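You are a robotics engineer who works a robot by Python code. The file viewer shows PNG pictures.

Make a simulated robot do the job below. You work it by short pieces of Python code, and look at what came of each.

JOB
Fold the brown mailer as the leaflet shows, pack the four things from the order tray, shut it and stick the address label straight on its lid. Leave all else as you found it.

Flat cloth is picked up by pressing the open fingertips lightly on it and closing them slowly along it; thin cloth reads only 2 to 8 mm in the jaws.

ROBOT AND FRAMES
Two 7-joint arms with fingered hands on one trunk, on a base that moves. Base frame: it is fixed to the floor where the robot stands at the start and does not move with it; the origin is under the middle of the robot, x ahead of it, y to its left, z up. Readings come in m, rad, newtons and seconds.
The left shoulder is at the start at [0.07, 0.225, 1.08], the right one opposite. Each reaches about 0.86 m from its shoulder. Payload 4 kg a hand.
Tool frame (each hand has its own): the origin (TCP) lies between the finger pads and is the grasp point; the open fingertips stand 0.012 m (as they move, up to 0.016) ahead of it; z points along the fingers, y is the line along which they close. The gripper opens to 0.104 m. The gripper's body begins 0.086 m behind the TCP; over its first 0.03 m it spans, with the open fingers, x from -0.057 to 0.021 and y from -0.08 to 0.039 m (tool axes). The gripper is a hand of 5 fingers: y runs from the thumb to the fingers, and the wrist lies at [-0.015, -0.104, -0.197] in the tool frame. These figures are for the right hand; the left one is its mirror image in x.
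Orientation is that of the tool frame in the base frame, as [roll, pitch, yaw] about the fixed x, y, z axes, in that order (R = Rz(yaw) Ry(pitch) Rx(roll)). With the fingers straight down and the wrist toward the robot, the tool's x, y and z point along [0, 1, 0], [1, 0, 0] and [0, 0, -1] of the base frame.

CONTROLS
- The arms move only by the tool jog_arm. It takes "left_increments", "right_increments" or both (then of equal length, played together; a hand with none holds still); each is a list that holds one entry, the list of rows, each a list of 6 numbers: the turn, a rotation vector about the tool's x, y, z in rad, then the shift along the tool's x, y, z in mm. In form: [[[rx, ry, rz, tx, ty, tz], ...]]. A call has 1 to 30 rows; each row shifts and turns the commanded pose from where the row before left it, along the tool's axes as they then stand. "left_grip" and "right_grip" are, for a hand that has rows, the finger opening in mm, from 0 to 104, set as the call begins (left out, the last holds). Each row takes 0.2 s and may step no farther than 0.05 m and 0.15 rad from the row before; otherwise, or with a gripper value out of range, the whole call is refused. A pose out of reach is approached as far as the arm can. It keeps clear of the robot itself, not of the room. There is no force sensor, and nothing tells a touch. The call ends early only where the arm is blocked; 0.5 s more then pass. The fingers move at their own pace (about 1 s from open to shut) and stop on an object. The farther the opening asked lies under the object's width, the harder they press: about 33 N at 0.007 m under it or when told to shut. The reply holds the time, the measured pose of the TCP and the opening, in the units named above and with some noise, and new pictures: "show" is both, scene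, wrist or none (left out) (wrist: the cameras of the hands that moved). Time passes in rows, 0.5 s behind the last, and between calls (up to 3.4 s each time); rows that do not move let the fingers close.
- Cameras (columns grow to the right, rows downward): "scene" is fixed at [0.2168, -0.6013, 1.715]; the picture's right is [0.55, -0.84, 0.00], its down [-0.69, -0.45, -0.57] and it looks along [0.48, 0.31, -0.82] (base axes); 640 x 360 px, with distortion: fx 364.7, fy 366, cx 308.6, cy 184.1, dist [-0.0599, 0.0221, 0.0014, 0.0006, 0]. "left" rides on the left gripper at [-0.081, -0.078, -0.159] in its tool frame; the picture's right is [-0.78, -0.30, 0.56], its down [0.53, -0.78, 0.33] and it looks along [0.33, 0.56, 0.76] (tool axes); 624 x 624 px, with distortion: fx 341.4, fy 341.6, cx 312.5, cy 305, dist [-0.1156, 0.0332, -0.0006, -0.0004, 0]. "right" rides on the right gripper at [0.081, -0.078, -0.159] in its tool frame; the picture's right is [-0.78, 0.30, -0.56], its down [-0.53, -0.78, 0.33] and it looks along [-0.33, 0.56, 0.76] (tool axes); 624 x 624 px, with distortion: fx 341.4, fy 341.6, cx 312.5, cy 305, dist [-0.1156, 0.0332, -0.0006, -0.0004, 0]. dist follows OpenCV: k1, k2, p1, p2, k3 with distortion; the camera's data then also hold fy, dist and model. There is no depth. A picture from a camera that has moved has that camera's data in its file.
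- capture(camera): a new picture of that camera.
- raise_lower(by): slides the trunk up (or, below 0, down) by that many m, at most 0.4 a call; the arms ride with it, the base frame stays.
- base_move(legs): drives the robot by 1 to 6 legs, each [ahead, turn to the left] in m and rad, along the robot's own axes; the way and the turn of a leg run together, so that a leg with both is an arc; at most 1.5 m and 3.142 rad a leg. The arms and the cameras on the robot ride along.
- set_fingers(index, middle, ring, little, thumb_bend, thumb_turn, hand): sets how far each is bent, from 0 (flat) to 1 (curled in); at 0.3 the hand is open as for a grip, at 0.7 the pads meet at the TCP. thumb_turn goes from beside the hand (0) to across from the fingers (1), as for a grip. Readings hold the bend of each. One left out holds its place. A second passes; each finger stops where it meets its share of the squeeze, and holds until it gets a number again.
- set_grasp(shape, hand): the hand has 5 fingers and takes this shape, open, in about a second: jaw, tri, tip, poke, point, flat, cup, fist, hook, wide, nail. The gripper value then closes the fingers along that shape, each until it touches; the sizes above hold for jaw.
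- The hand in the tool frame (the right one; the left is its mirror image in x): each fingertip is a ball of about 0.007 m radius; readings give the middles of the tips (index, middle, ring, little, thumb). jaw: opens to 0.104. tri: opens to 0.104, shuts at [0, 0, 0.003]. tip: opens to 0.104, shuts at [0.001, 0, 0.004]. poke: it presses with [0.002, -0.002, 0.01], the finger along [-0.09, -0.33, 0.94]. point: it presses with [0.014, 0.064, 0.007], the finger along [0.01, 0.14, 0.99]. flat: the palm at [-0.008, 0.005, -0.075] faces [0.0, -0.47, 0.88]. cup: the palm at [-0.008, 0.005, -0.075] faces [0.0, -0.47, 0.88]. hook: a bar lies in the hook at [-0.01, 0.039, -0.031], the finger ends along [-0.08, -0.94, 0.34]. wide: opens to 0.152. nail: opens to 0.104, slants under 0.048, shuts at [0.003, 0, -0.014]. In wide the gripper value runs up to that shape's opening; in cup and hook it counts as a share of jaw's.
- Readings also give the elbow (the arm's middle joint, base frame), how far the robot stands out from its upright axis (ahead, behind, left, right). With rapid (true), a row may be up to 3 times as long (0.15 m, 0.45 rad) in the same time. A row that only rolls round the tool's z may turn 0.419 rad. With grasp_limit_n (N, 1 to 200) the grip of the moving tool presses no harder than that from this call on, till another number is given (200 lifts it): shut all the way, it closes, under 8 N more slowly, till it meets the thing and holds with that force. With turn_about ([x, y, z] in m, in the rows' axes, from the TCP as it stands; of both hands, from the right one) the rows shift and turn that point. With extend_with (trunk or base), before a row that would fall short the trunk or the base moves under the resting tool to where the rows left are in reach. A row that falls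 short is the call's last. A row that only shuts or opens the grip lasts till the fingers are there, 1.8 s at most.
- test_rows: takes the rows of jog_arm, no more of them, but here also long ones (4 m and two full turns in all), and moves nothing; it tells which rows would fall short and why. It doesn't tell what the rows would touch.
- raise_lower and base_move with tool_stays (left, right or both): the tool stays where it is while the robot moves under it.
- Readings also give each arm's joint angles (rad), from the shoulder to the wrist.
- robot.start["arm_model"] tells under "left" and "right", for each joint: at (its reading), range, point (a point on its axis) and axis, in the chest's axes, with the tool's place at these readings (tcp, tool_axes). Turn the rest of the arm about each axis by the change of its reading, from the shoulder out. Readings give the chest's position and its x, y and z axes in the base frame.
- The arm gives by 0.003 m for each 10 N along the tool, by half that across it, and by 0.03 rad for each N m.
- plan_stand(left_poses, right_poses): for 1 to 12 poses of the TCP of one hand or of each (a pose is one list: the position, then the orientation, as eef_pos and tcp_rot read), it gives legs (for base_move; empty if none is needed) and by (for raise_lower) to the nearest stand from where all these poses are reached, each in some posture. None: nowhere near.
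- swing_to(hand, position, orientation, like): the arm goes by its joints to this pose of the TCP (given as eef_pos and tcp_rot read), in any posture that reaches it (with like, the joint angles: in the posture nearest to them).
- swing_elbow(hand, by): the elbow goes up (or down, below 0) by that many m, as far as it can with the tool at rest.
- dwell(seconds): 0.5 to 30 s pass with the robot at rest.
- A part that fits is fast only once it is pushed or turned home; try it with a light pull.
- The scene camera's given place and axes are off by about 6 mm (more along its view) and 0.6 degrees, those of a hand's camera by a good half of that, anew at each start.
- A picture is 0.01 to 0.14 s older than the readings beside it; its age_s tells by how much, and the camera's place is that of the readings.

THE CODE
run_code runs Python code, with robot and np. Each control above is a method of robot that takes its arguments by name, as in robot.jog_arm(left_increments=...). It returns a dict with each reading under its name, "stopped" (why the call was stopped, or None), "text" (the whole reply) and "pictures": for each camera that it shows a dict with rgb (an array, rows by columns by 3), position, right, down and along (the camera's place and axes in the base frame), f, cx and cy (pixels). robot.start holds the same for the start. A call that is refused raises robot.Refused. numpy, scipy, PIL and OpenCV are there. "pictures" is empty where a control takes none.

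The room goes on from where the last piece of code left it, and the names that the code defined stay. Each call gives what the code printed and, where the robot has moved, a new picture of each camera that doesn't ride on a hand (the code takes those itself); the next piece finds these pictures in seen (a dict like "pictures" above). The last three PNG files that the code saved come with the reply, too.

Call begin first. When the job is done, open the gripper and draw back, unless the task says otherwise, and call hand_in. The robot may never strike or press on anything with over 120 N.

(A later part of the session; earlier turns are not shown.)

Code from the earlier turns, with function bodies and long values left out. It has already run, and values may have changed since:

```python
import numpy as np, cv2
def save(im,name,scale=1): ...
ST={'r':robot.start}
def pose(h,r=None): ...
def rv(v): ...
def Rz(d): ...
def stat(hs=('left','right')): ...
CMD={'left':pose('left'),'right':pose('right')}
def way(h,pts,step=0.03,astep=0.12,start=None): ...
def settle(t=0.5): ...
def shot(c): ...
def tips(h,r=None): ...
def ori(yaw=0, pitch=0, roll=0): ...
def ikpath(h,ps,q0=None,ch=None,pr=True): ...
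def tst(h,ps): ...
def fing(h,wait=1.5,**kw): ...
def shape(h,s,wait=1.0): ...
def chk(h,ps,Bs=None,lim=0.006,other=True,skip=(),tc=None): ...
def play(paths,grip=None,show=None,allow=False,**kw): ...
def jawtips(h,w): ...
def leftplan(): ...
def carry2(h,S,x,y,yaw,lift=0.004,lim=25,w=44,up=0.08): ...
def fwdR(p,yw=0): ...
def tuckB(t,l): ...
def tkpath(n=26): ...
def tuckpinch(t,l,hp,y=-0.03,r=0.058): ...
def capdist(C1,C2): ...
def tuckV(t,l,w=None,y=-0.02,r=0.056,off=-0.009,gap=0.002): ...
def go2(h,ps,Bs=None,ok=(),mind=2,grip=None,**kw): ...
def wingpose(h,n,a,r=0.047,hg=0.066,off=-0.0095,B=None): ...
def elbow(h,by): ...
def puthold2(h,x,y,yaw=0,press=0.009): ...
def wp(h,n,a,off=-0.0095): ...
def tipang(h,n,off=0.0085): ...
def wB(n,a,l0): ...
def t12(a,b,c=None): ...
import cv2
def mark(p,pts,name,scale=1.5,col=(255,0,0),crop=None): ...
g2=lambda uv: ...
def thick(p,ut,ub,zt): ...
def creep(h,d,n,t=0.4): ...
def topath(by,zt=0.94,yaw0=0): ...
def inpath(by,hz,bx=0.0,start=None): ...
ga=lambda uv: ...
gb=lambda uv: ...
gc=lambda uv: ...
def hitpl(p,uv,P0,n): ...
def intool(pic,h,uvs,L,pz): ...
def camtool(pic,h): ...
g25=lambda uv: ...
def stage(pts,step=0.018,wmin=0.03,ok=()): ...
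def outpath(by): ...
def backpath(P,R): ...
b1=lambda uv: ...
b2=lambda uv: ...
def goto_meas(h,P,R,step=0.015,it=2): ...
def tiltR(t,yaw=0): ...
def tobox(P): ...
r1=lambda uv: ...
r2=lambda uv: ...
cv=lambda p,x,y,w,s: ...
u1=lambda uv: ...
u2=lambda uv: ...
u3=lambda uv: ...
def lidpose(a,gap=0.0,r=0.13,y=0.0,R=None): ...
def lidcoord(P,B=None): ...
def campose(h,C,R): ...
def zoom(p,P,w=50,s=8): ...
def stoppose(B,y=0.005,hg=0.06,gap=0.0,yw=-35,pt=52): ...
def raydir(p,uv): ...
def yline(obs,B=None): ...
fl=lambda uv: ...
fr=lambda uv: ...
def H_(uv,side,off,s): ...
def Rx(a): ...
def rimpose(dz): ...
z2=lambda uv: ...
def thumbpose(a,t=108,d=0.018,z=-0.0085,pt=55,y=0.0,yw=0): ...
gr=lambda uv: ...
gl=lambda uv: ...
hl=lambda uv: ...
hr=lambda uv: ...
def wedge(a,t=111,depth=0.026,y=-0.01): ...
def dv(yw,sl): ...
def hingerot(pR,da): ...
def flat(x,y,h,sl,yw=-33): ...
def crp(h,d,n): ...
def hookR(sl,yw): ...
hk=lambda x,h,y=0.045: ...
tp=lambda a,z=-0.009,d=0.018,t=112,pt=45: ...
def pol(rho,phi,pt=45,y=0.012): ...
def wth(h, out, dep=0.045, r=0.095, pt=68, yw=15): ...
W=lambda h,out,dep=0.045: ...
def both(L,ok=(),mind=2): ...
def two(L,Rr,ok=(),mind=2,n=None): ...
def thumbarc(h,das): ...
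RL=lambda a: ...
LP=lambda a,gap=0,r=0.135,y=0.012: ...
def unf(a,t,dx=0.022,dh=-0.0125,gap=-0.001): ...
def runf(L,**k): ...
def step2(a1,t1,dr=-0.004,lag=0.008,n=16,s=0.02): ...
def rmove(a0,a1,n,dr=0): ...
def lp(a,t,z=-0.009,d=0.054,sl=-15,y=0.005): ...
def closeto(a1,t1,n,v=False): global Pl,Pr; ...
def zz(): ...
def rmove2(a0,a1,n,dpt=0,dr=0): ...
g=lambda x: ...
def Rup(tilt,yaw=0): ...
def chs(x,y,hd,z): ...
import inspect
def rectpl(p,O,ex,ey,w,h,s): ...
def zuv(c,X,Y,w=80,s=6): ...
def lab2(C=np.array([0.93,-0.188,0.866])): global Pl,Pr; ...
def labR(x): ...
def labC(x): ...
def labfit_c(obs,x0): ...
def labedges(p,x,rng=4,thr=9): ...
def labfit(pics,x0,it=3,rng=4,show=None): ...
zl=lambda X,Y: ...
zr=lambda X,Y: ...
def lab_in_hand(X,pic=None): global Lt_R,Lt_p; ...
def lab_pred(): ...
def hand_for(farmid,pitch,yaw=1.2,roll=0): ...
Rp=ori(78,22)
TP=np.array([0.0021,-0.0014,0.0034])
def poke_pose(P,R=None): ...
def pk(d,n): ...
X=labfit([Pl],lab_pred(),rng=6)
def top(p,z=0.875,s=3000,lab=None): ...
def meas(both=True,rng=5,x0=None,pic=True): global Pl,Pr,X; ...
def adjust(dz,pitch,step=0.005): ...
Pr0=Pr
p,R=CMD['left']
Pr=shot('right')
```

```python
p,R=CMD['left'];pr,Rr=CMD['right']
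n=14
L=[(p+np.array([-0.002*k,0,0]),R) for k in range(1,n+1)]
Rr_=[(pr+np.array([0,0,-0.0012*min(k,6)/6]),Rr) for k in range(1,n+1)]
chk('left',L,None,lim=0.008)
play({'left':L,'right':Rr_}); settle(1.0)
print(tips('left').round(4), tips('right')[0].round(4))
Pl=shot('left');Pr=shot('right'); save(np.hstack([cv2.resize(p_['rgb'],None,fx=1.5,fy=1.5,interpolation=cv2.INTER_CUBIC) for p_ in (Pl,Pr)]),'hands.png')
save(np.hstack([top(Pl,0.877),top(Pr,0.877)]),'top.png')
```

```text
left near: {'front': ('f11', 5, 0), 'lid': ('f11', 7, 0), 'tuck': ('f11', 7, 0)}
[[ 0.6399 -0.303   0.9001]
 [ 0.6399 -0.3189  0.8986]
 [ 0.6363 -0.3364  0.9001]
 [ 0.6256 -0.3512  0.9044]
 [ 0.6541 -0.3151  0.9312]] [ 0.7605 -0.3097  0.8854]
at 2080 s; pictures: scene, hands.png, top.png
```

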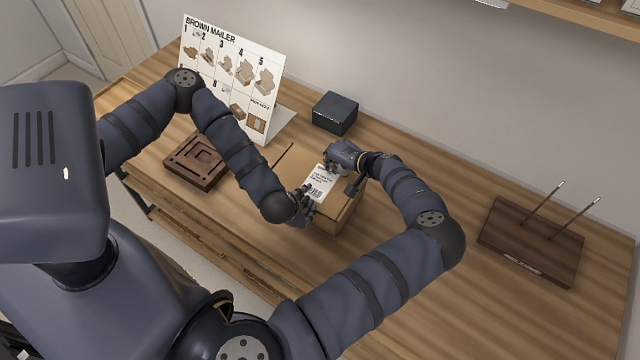

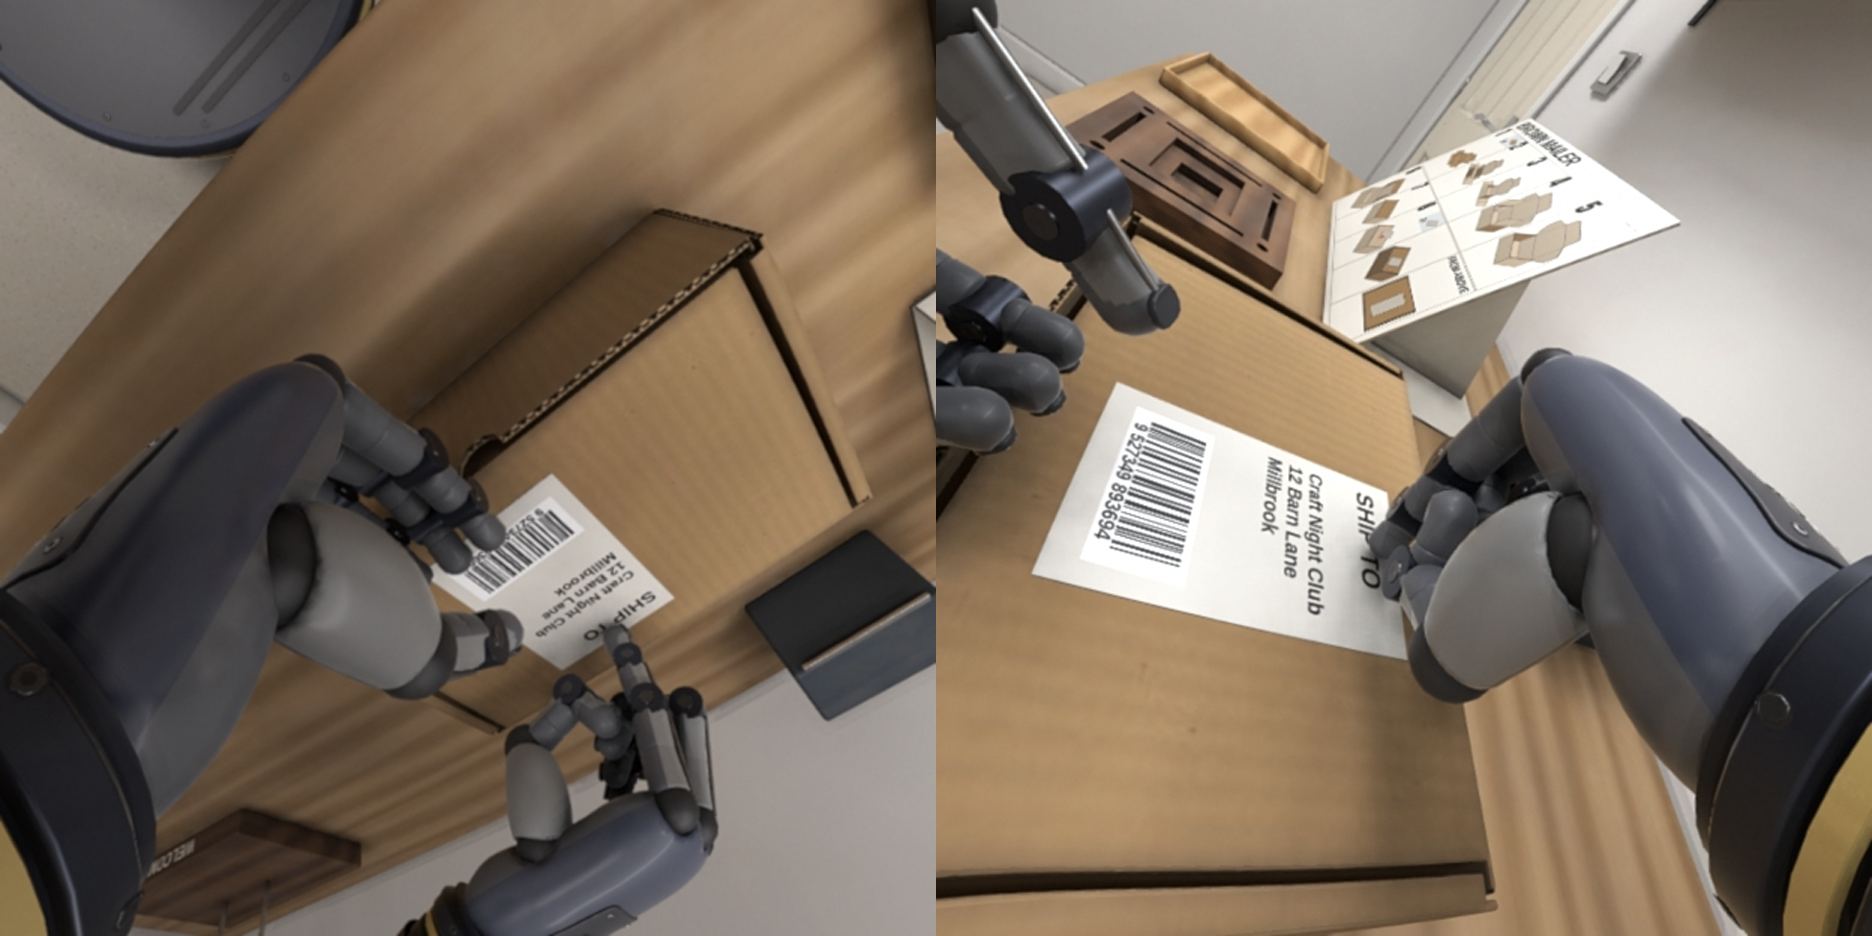

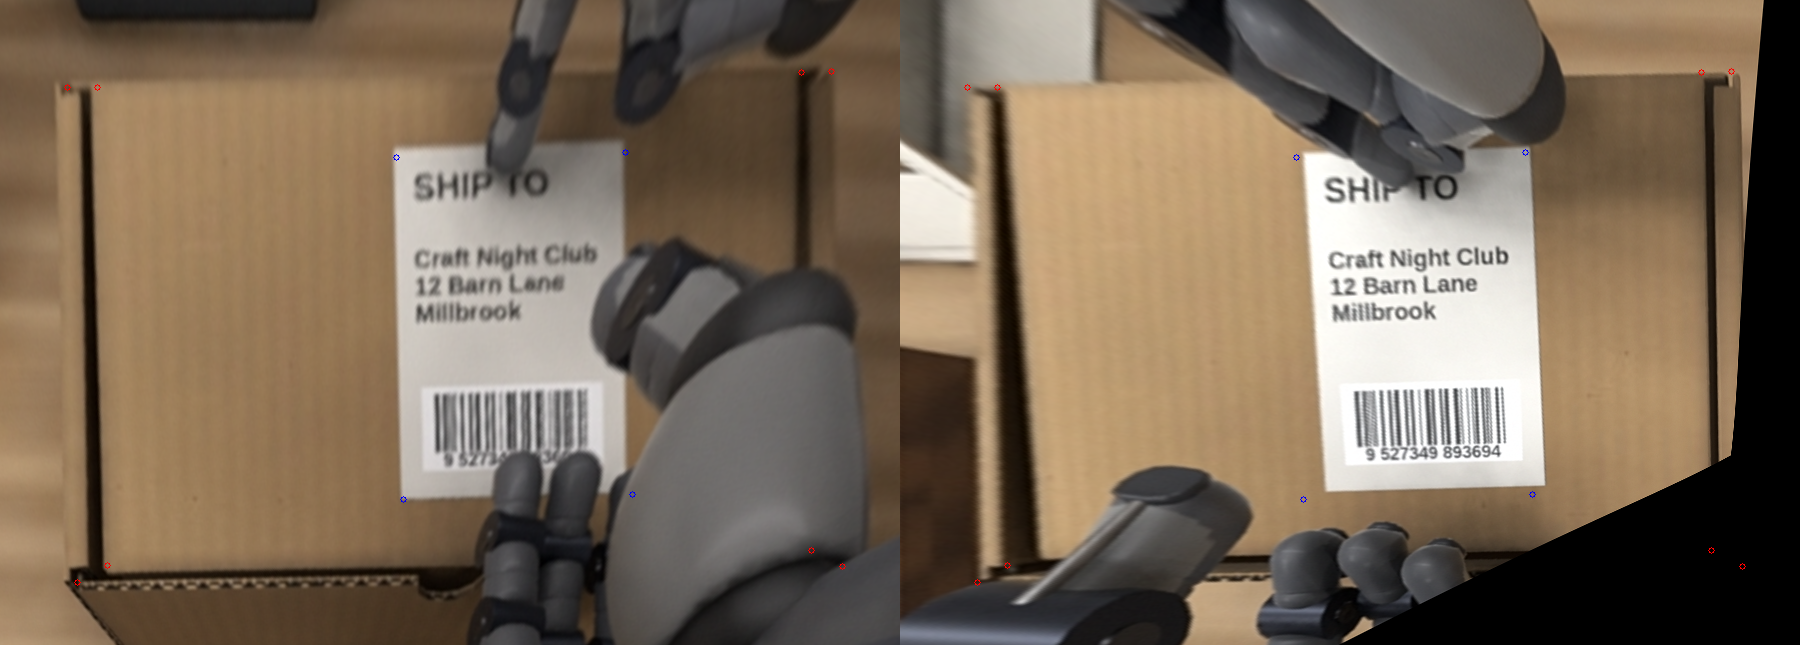

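```python
p,R=CMD['left']
ps=way('left',[(p+np.array([-0.01,0,0.02]),R),(np.array([0.62,-0.25,0.99]),Rup(22))],step=0.015)
go2('left',ps,mind=0); 
play({'right':way('right',[poke_pose([0.76,-0.3095,0.90]),poke_pose([0.765,-0.39,0.935])],step=0.012)}); settle(1.0)
Pl=shot('left');Pr=shot('right')
X=labfit([Pl,Pr],[0.714,-0.3105,0.8755,0,-2,1.3],rng=5,show='f.png'); print(labC(X).round(4))
save(np.hstack([cv2.resize(p_['rgb'],None,fx=1.5,fy=1.5,interpolation=cv2.INTER_CUBIC) for p_ in (Pl,Pr)]),'hands.png')
```

```text
left near: {}
left every row is in reach
n [[3, 24, 24, 12], [23, 24, 24, 24]] rms 0.35 xyz [ 0.7149 -0.3104  0.875 ] rpy [-0.2 -1.5  1.6]
[[ 0.659  -0.3501  0.8736]
 [ 0.6568 -0.2739  0.8734]
 [ 0.7708 -0.2707  0.8763]
 [ 0.7729 -0.3469  0.8766]]
at 2085 s; pictures: scene, f.png, hands.png
```

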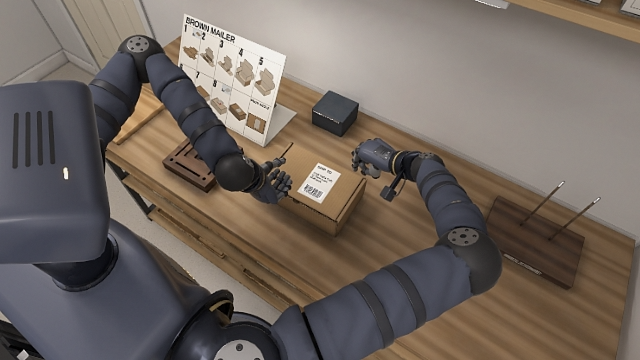

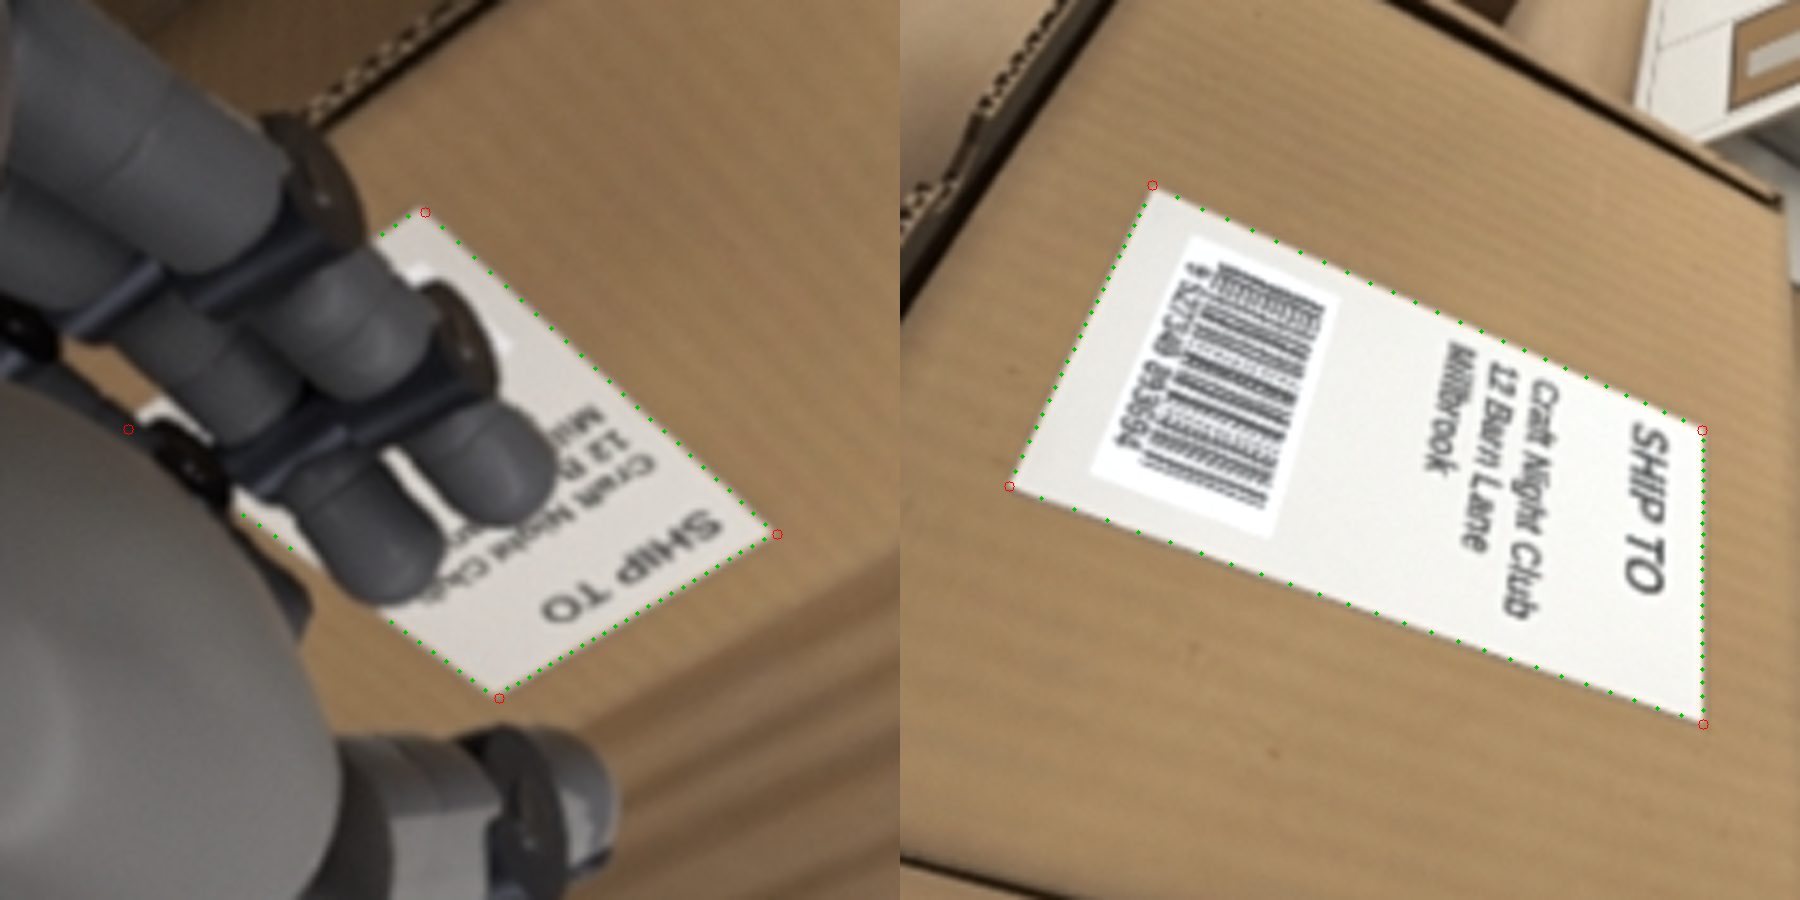

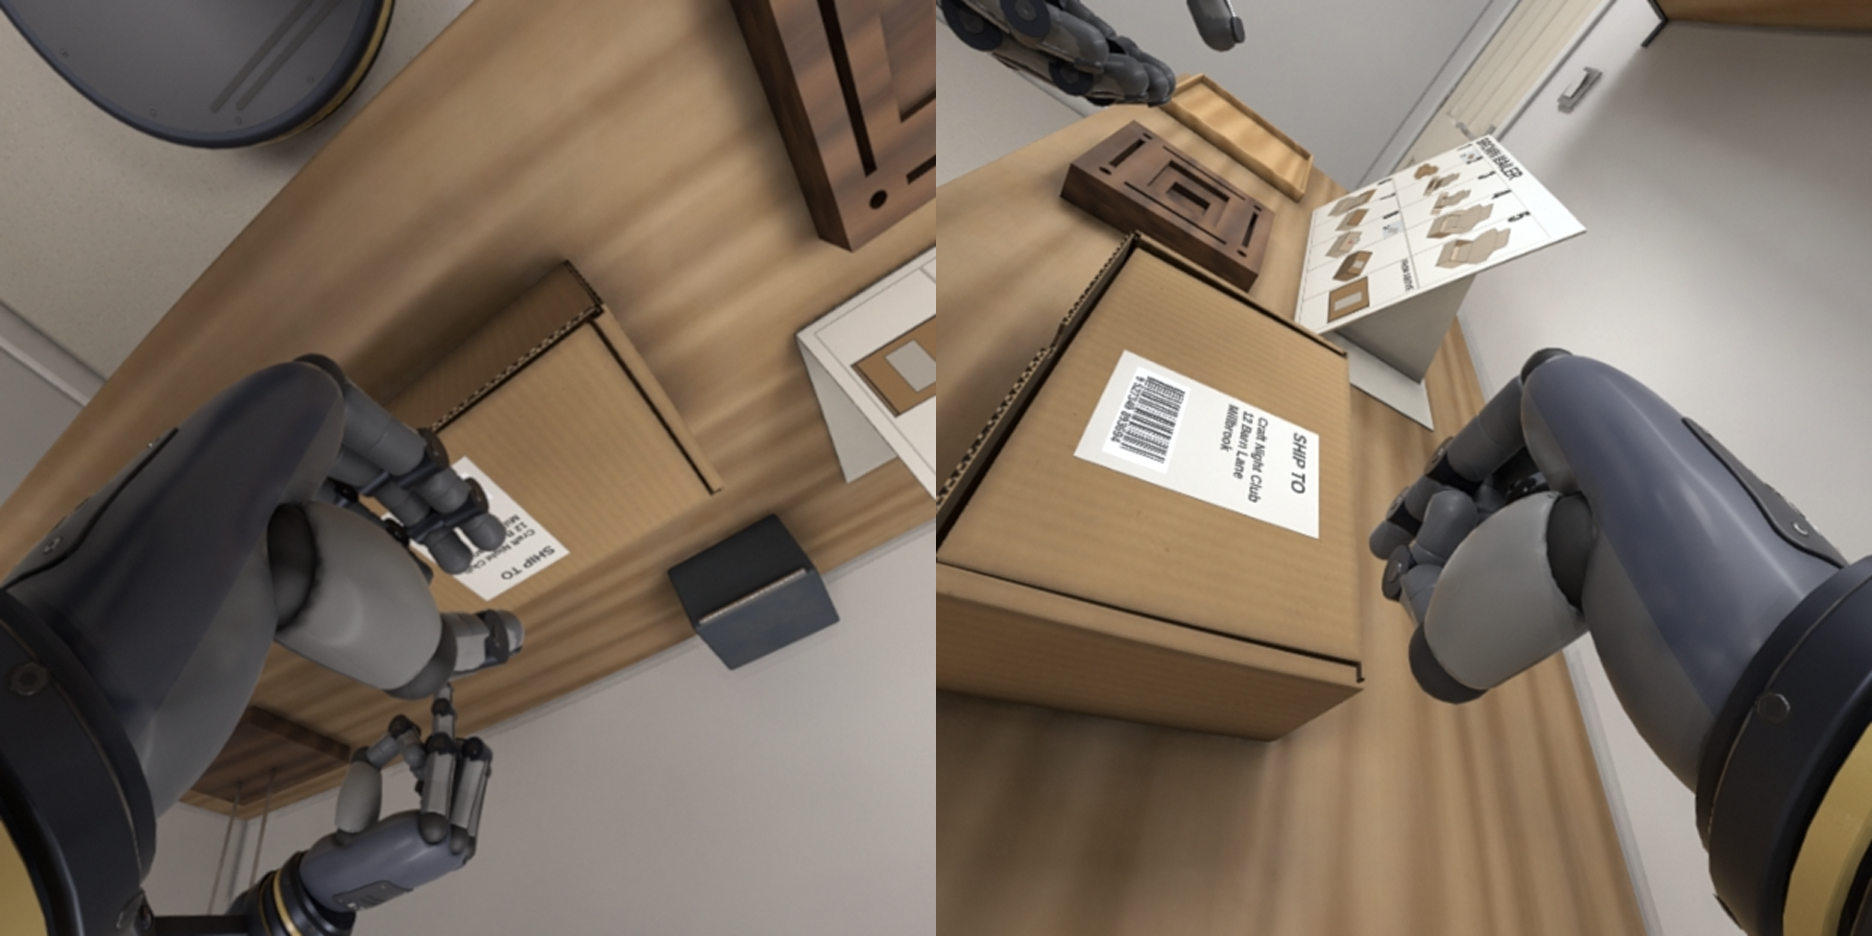

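```python
go2('left',way('left',[(np.array([0.64,-0.12,1.02]),Rup(25,-20))],step=0.02)); settle()
Xlab=X.copy()
go2('right',way('right',[poke_pose([0.715,-0.3105,0.91]),poke_pose([0.715,-0.3105,0.888])],step=0.012),mind=0); settle()
pk([0,0,-0.002],3); pk([0,0,-0.001],6)
Pl=shot('left');Pr=shot('right')
save(np.hstack([cv2.resize(p_['rgb'],None,fx=1.5,fy=1.5,interpolation=cv2.INTER_CUBIC) for p_ in (Pl,Pr)]),'hands.png')
```

```text
left near: {}
left every row is in reach
right near: {'lid': ('f02', 6, 10)}
right every row is in reach
cmdtip [ 0.715  -0.3105  0.886 ] err [ 0.2 -1.  -1.8] tip [ 0.7155 -0.3101  0.8854] [0.0021, 0.0004, 0.0028]
cmdtip [ 0.715  -0.3105  0.884 ] err [ 1.1 -0.3 -2.3] tip [ 0.7164 -0.3094  0.8829] [0.0021, 0.0004, 0.0028]
cmdtip [ 0.715  -0.3105  0.882 ] err [ 1.2 -0.4 -0.6] tip [ 0.7165 -0.3095  0.8826] [0.0021, 0.0004, 0.0028]
cmdtip [ 0.715  -0.3105  0.881 ] err [ 0.9 -0.2 -0.8] tip [ 0.7171 -0.3074  0.8812] [0.0019, 0.0018, 0.0045]
cmdtip [ 0.715  -0.3105  0.88  ] err [ 1.6 -1.2  0.3] tip [ 0.7165 -0.3113  0.8817] [0.0028, 0.0002, 0.003]
cmdtip [ 0.715  -0.3105  0.879 ] err [ 1.8 -1.5  1.3] tip [ 0.7176 -0.3104  0.8815] [0.0016, 0.0008, 0.0031]
cmdtip [ 0.715  -0.3105  0.878 ] err [ 0.6 -0.7  1.6] tip [ 0.7168 -0.3085  0.8814] [0.0018, 0.0011, 0.0027]
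cmdtip [ 0.715  -0.3105  0.877 ] err [ 0.8 -0.   1.7] tip [ 0.7167 -0.3097  0.88  ] [0.0013, 0.0016, 0.0027]
right at [ 0.7177 -0.312   0.8824] err mm [ 0.6 -1.1  2.7] deg [ 0.4 -0.   0. ] w 0.0
cmdtip [ 0.715  -0.3105  0.876 ] err [1.4 0.6 3.1] tip [ 0.7167 -0.3089  0.8805] [0.0024, 0.0002, 0.0024]
at 2104 s; pictures: scene, hands.png
```

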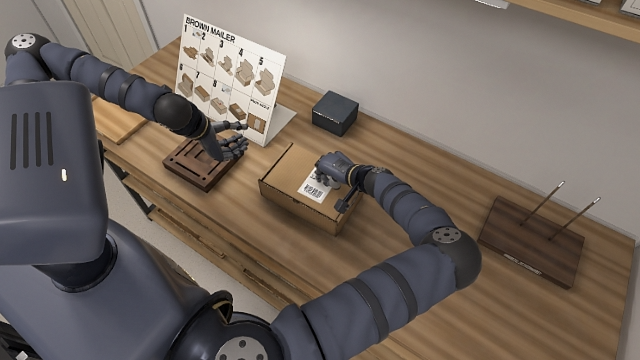

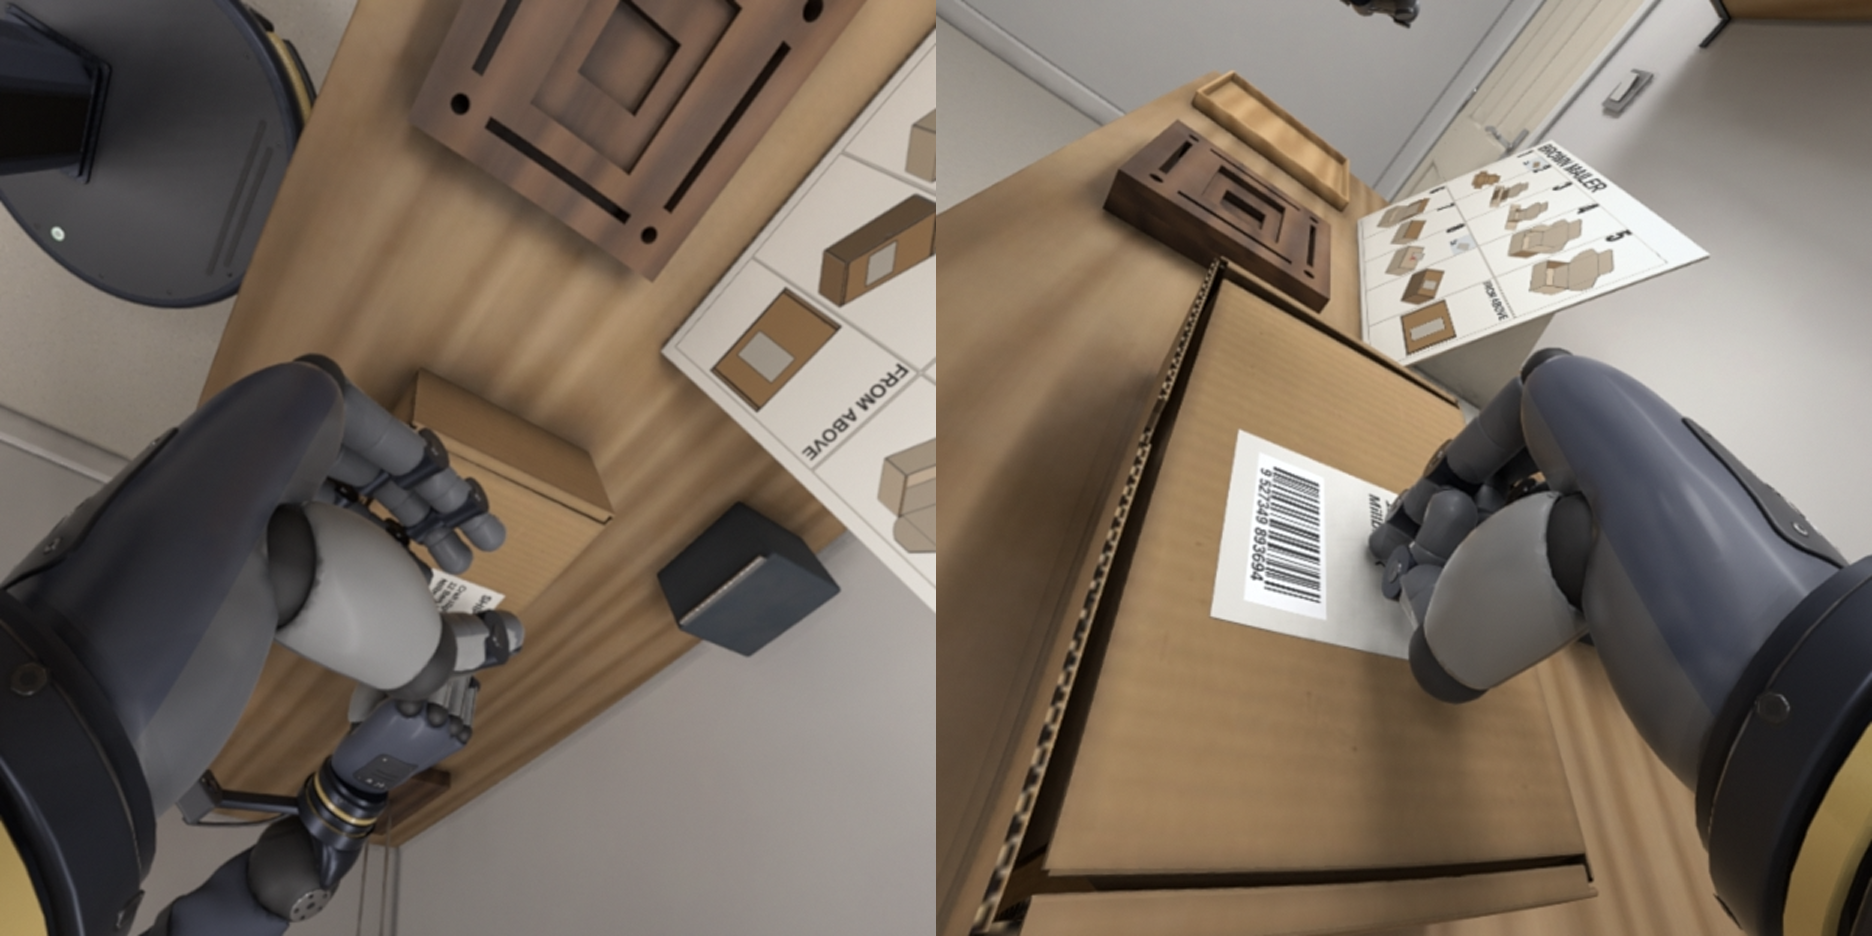

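```python
Rl=Rz(1.6);Cl=np.array([0.7149,-0.3104,0])
def zt(x): return 0.8805+(x-0.715)*0.042
def press(a,b,over=0.004):
    P=Cl+Rl@[a,b,0];P[2]=zt(P[0]);p0=CMD['right'][0]+Rp@TP
    ps=way('right',[poke_pose([p0[0],p0[1],0.895]),poke_pose([P[0],P[1],0.895])],step=0.012)
    ps2=[poke_pose(P+[0,0,d]) for d in (0.008,0.004,0.002,0.0,-over/3,-2*over/3,-over)]
    tst('right',ps+ps2)
    play({'right':ps+ps2});settle(1.0)
    print((a,b),'err',((pose('right')[0]-CMD['right'][0])*1000).round(1),'tip',tips('right')[0].round(4))
for a,b in [(0.042,0),(0.042,0.025),(0.042,-0.025),(0,-0.025),(0,0.025)]: press(a,b)
Pr=shot('right'); save(Pr['rgb'],'r.png',1.5)
```

```text
right every row is in reach
(0.042, 0) err [ 0.4 -3.   2.6] tip [ 0.7578 -0.3105  0.8822]
right every row is in reach
(0.042, 0.025) err [ 1.  -1.   0.9] tip [ 0.7577 -0.2835  0.8805]
right every row is in reach
right at [ 0.7603 -0.3357  0.8847] err mm [ 0.7 -1.1  2.7] deg [ 0.2 -0.  -0.1] w 0.0
(0.042, -0.025) err [ 0.6 -2.4  1.1] tip [ 0.7586 -0.3351  0.8806]
right every row is in reach
right at [ 0.7186 -0.3362  0.8832] err mm [ 0.9 -0.4  3. ] deg [ 0.2 -0.  -0.1] w 0.0
(0, -0.025) err [ 0.4 -0.7  3. ] tip [ 0.7167 -0.3338  0.8805]
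right every row is in reach
(0, 0.025) err [-0.1 -0.7  2.6] tip [ 0.7154 -0.2852  0.8803]
at 2124 s; pictures: scene, r.png
```

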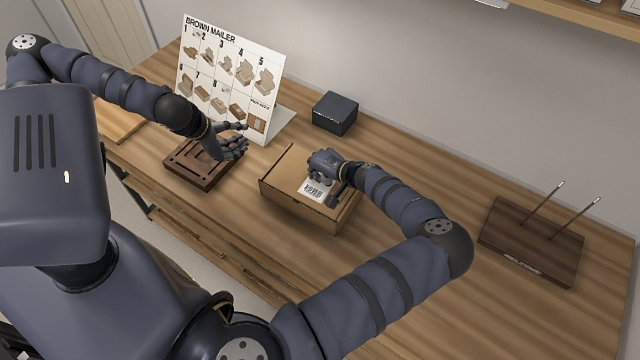

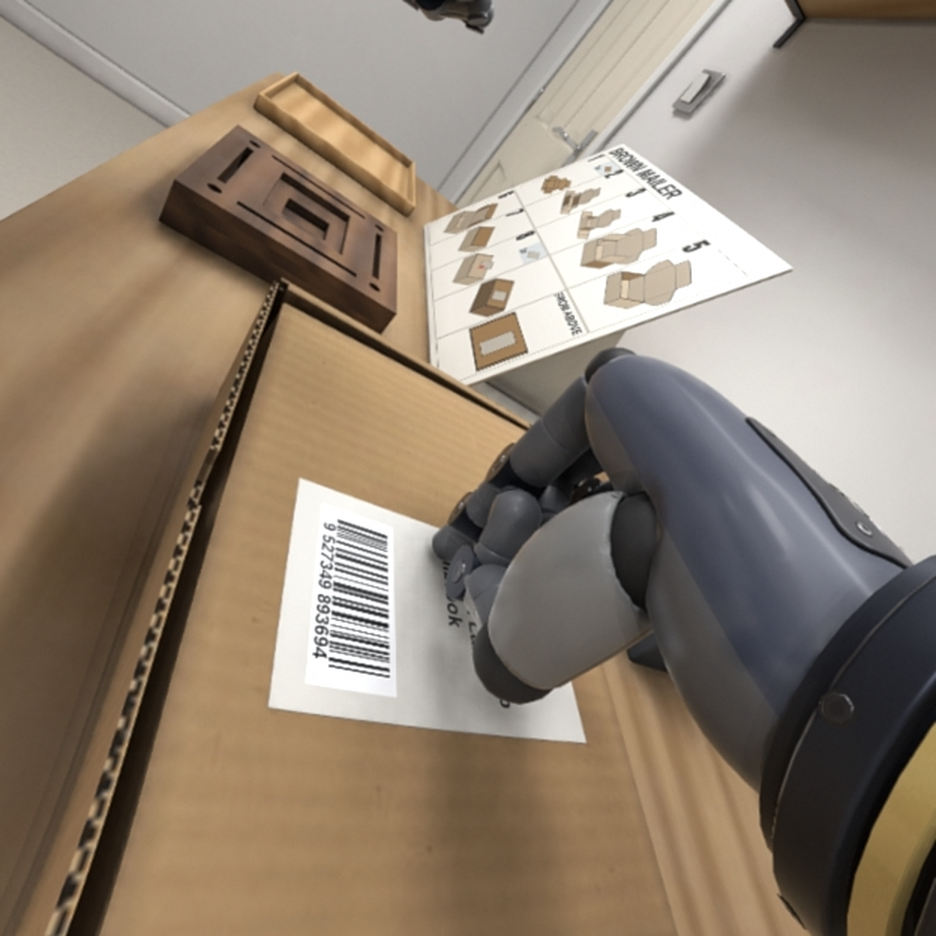

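```python
for a,b in [(-0.042,0.025),(-0.042,0),(-0.042,-0.025)]: press(a,b,0.004)
p0=CMD['right'][0]+Rp@TP
play({'right':way('right',[poke_pose([p0[0],p0[1],0.90]),poke_pose([0.765,-0.39,0.935])],step=0.012)}); settle(1.0)
Pr=shot('right'); X=labfit([Pr],Xlab,show='f.png'); save(Pr['rgb'],'r.png',1.5)
```

```text
right every row is in reach
(-0.042, 0.025) err [-0.1 -1.7  2.2] tip [ 0.6729 -0.2854  0.8789]
right every row is in reach
right at [ 0.6757 -0.3134  0.8811] err mm [ 0.7 -1.4  2.7] deg [ 0.1 -0.  -0.1] w 0.0
(-0.042, 0) err [ 0.7 -1.4  2.7] tip [ 0.6739 -0.3124  0.878 ]
right every row is in reach
right at [ 0.6772 -0.3372  0.8818] err mm [ 1.5 -0.2  3.4] deg [ 0.1 -0.  -0.1] w 0.0
(-0.042, -0.025) err [1.8 0.1 3. ] tip [ 0.6755 -0.3364  0.8782]
n [[24, 24, 24, 24]] rms 0.04 xyz [ 0.7154 -0.3117  0.8747] rpy [ 0.  -2.   1.5]
at 2140 s; pictures: scene, f.png, r.png
```

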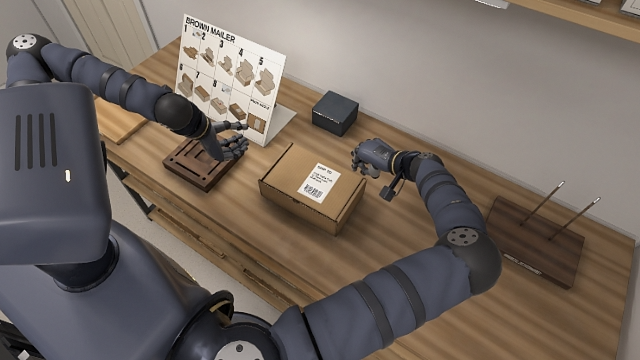

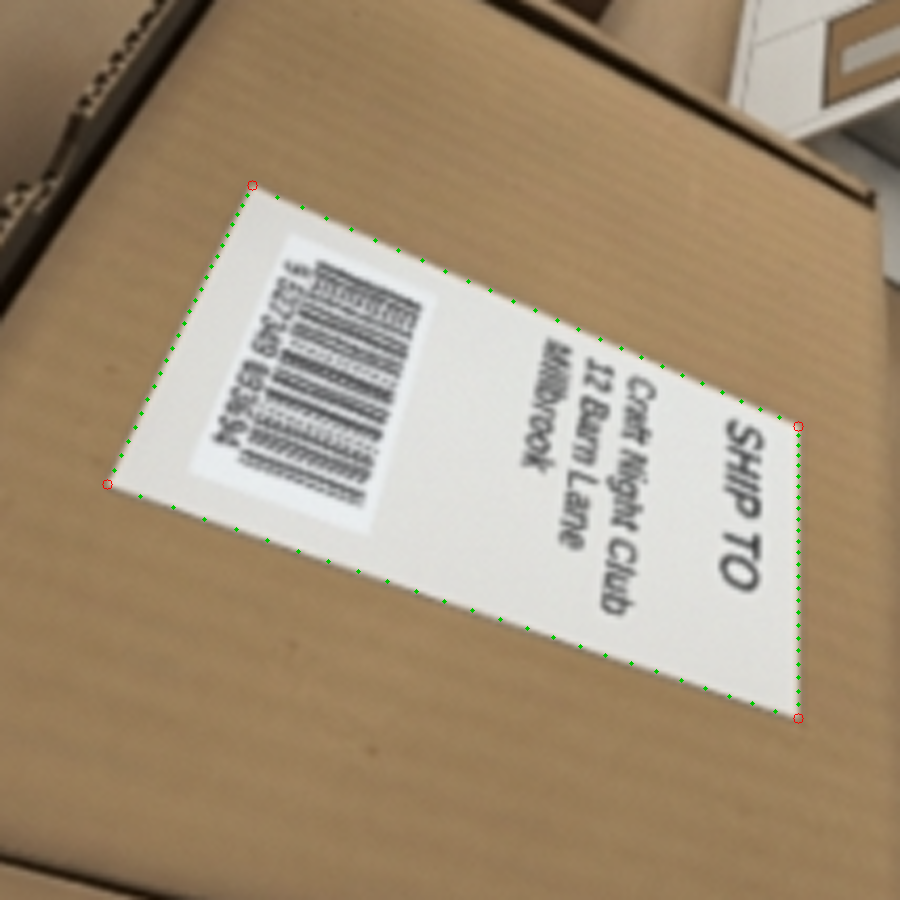

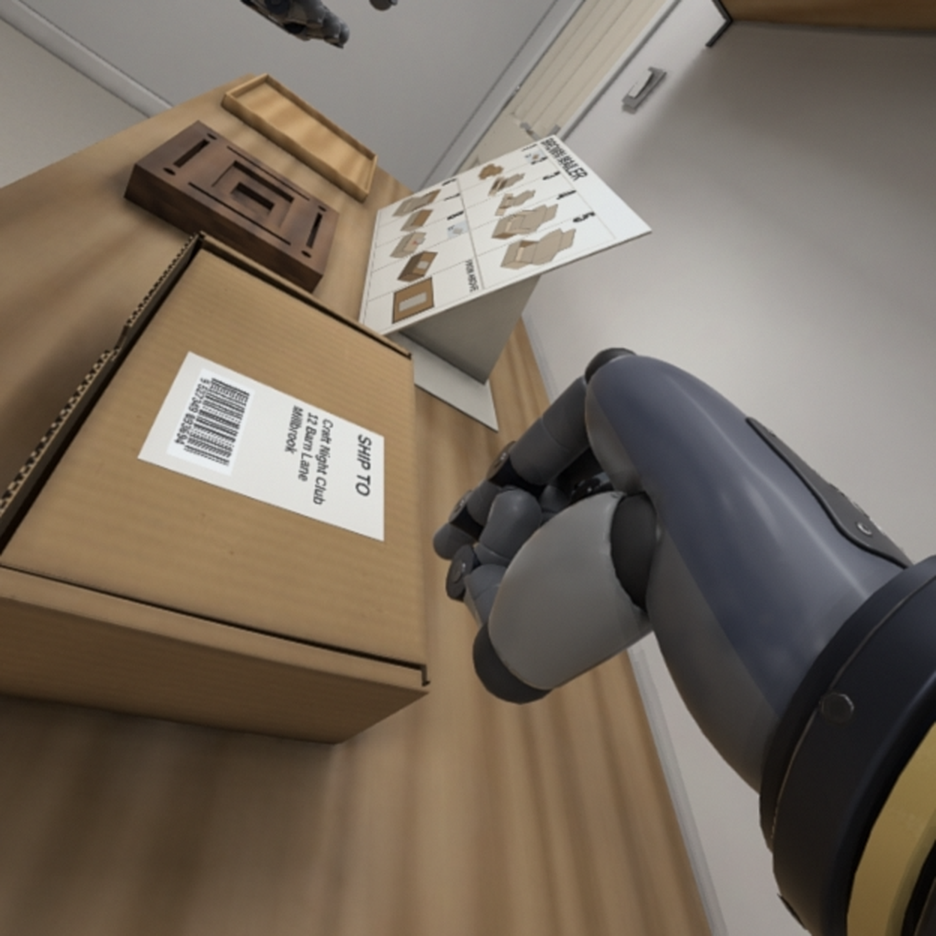

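```python
pts=[(np.array([0.70,-0.14,1.06]),Rup(25,-10))]
for k in range(5,-1,-1):
    pts.append((np.array([0.72,-0.15,1.08]),ori(-10,62)@rv(np.array([0,0,np.pi*k/6]))))
pts.append((np.array([0.70,-0.16,1.02]),ori(-35,35)))
ps=way('left',pts,step=0.03,astep=0.12)
e,m,Q=ikpath('left',ps,pr=False);print(len(ps),np.max(e),np.min(m),Q[-1].round(2))
go2('left',ps[:20],grip=30); settle(); go2('left',ps[20:]); settle(); shape('left','poke'); settle(1.5); stat(('left',)); print(ST['r']['left_fingertips'])
```

```text
39 0.00012710449475444855 0.22186631937923895 [ 0.5   0.88 -0.6   2.19  0.62 -0.73  0.45]
left near: {}
left every row is in reach
left at [ 0.7188 -0.1488  1.083 ] err mm [-1.2  1.2  3. ] deg [ 0.2 -0.   0.1] w 0.0307
left near: {}
left every row is in reach
left [ 0.6996 -0.1602  1.0216] [ 2.527 -0.006  0.961] w 0.0 q [ 0.442  0.841 -0.539  2.19   0.625 -0.738  0.389] elb [0.3485, 0.1814, 1.0178]
t 2153.8 base [0.1573, -0.2807, -0.02] chest [0.155, -0.2779, 1.2169]
[[-0.0026, -0.0007, 0.0032], [0.0083, -0.0035, -0.0477], [0.025, -0.0067, -0.0552], [0.0369, -0.0093, -0.0619], [-0.0063, -0.0026, -0.0407]]
at 2154 s; pictures: scene
```

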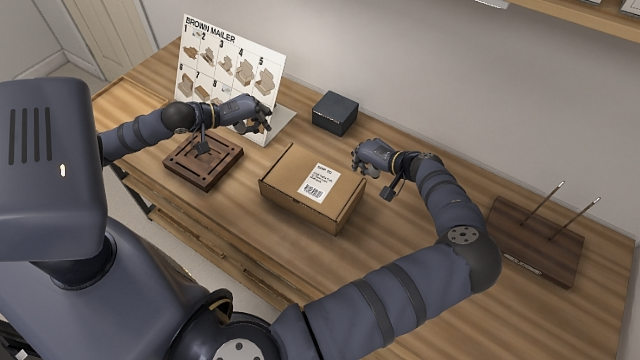

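```python
RL=ori(-50,22);TL=np.array([-0.0026,-0.0007,0.0032])
lp=lambda P:(np.array(P)-RL@TL,RL)
go2('left',way('left',[lp([0.715,-0.20,0.93]),lp([0.715,-0.20,0.892])],step=0.02),mind=0); settle()
play({'left':[lp([0.715,-0.20,z]) for z in(0.887,0.884,0.882,0.880,0.878,0.8765)]}); settle(1.0)
print('left err',((pose('left')[0]-CMD['left'][0])*1000).round(1),tips('left')[0].round(4))
PlA=shot('left');Xa=labfit([PlA],X)
go2('right',way('right',[poke_pose([0.715,-0.316,0.915]),poke_pose([0.715,-0.316,0.890])],step=0.012),mind=0); settle()
play({'right':[poke_pose([0.715,-0.316,z]) for z in(0.886,0.883,0.881,0.880)]}); settle(1.0)
print('right err',((pose('right')[0]-CMD['right'][0])*1000).round(1),tips('right')[0].round(4))
for k in range(5):
    pk([0,0.002,0],1)
PlM=shot('left')
p0=CMD['right'][0]+Rp@TP
play({'right':way('right',[poke_pose([p0[0],p0[1]-0.002,0.90]),poke_pose([0.765,-0.39,0.935])],step=0.012)}); settle(1.0)
PlB=shot('left');Xb=labfit([PlB],Xa,rng=8)
save(np.hstack([cv2.resize(p_['rgb'],None,fx=1.5,fy=1.5,interpolation=cv2.INTER_CUBIC) for p_ in (PlM,PlB)]),'hands.png')
save(np.hstack([top(PlA,0.875),top(PlB,0.875)]),'top.png')
```

```text
left near: {'lid': ('f02', 9, 6)}
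left every row is in reach
left err [-0.9  0.4  3.3] [ 0.715  -0.1998  0.8804]
n [[24, 24, 24, 24]] rms 0.06 xyz [ 0.713  -0.3129  0.8754] rpy [-0.1 -1.5  1.7]
right near: {'lid': ('f02', 8, 10)}
right every row is in reach
right at [ 0.7164 -0.3199  0.8834] err mm [-0.7 -3.5 -0.3] deg [0.  0.2 0. ] w 0.0
right err [-0.3 -4.  -0.7] [ 0.7152 -0.3185  0.8809]
cmdtip [ 0.715 -0.314  0.88 ] err [-0.1 -1.1 -0.9] tip [ 0.7139 -0.3138  0.8796] [0.0033, -0.0002, 0.0033]
cmdtip [ 0.715 -0.312  0.88 ] err [ 1.3 -1.3 -0.8] tip [ 0.7172 -0.3118  0.8811] [0.0015, 0.0008, 0.0023]
cmdtip [ 0.715 -0.31   0.88 ] err [-0.4 -1.2 -0.1] tip [ 0.7143 -0.3102  0.881 ] [0.0029, 0.0003, 0.0028]
cmdtip [ 0.715 -0.308  0.88 ] err [-0.2 -1.1 -1.9] tip [ 0.715  -0.3072  0.8788] [0.0023, 0.0018, 0.0035]
cmdtip [ 0.715 -0.306  0.88 ] err [ 0.3 -1.   0. ] tip [ 0.7151 -0.306   0.8807] [0.0033, -0.0002, 0.0032]
n [[24, 24, 24, 24]] rms 0.06 xyz [ 0.7132 -0.3126  0.8754] rpy [ 0.  -1.5  1.7]
at 2176 s; pictures: scene, hands.png, top.png
```

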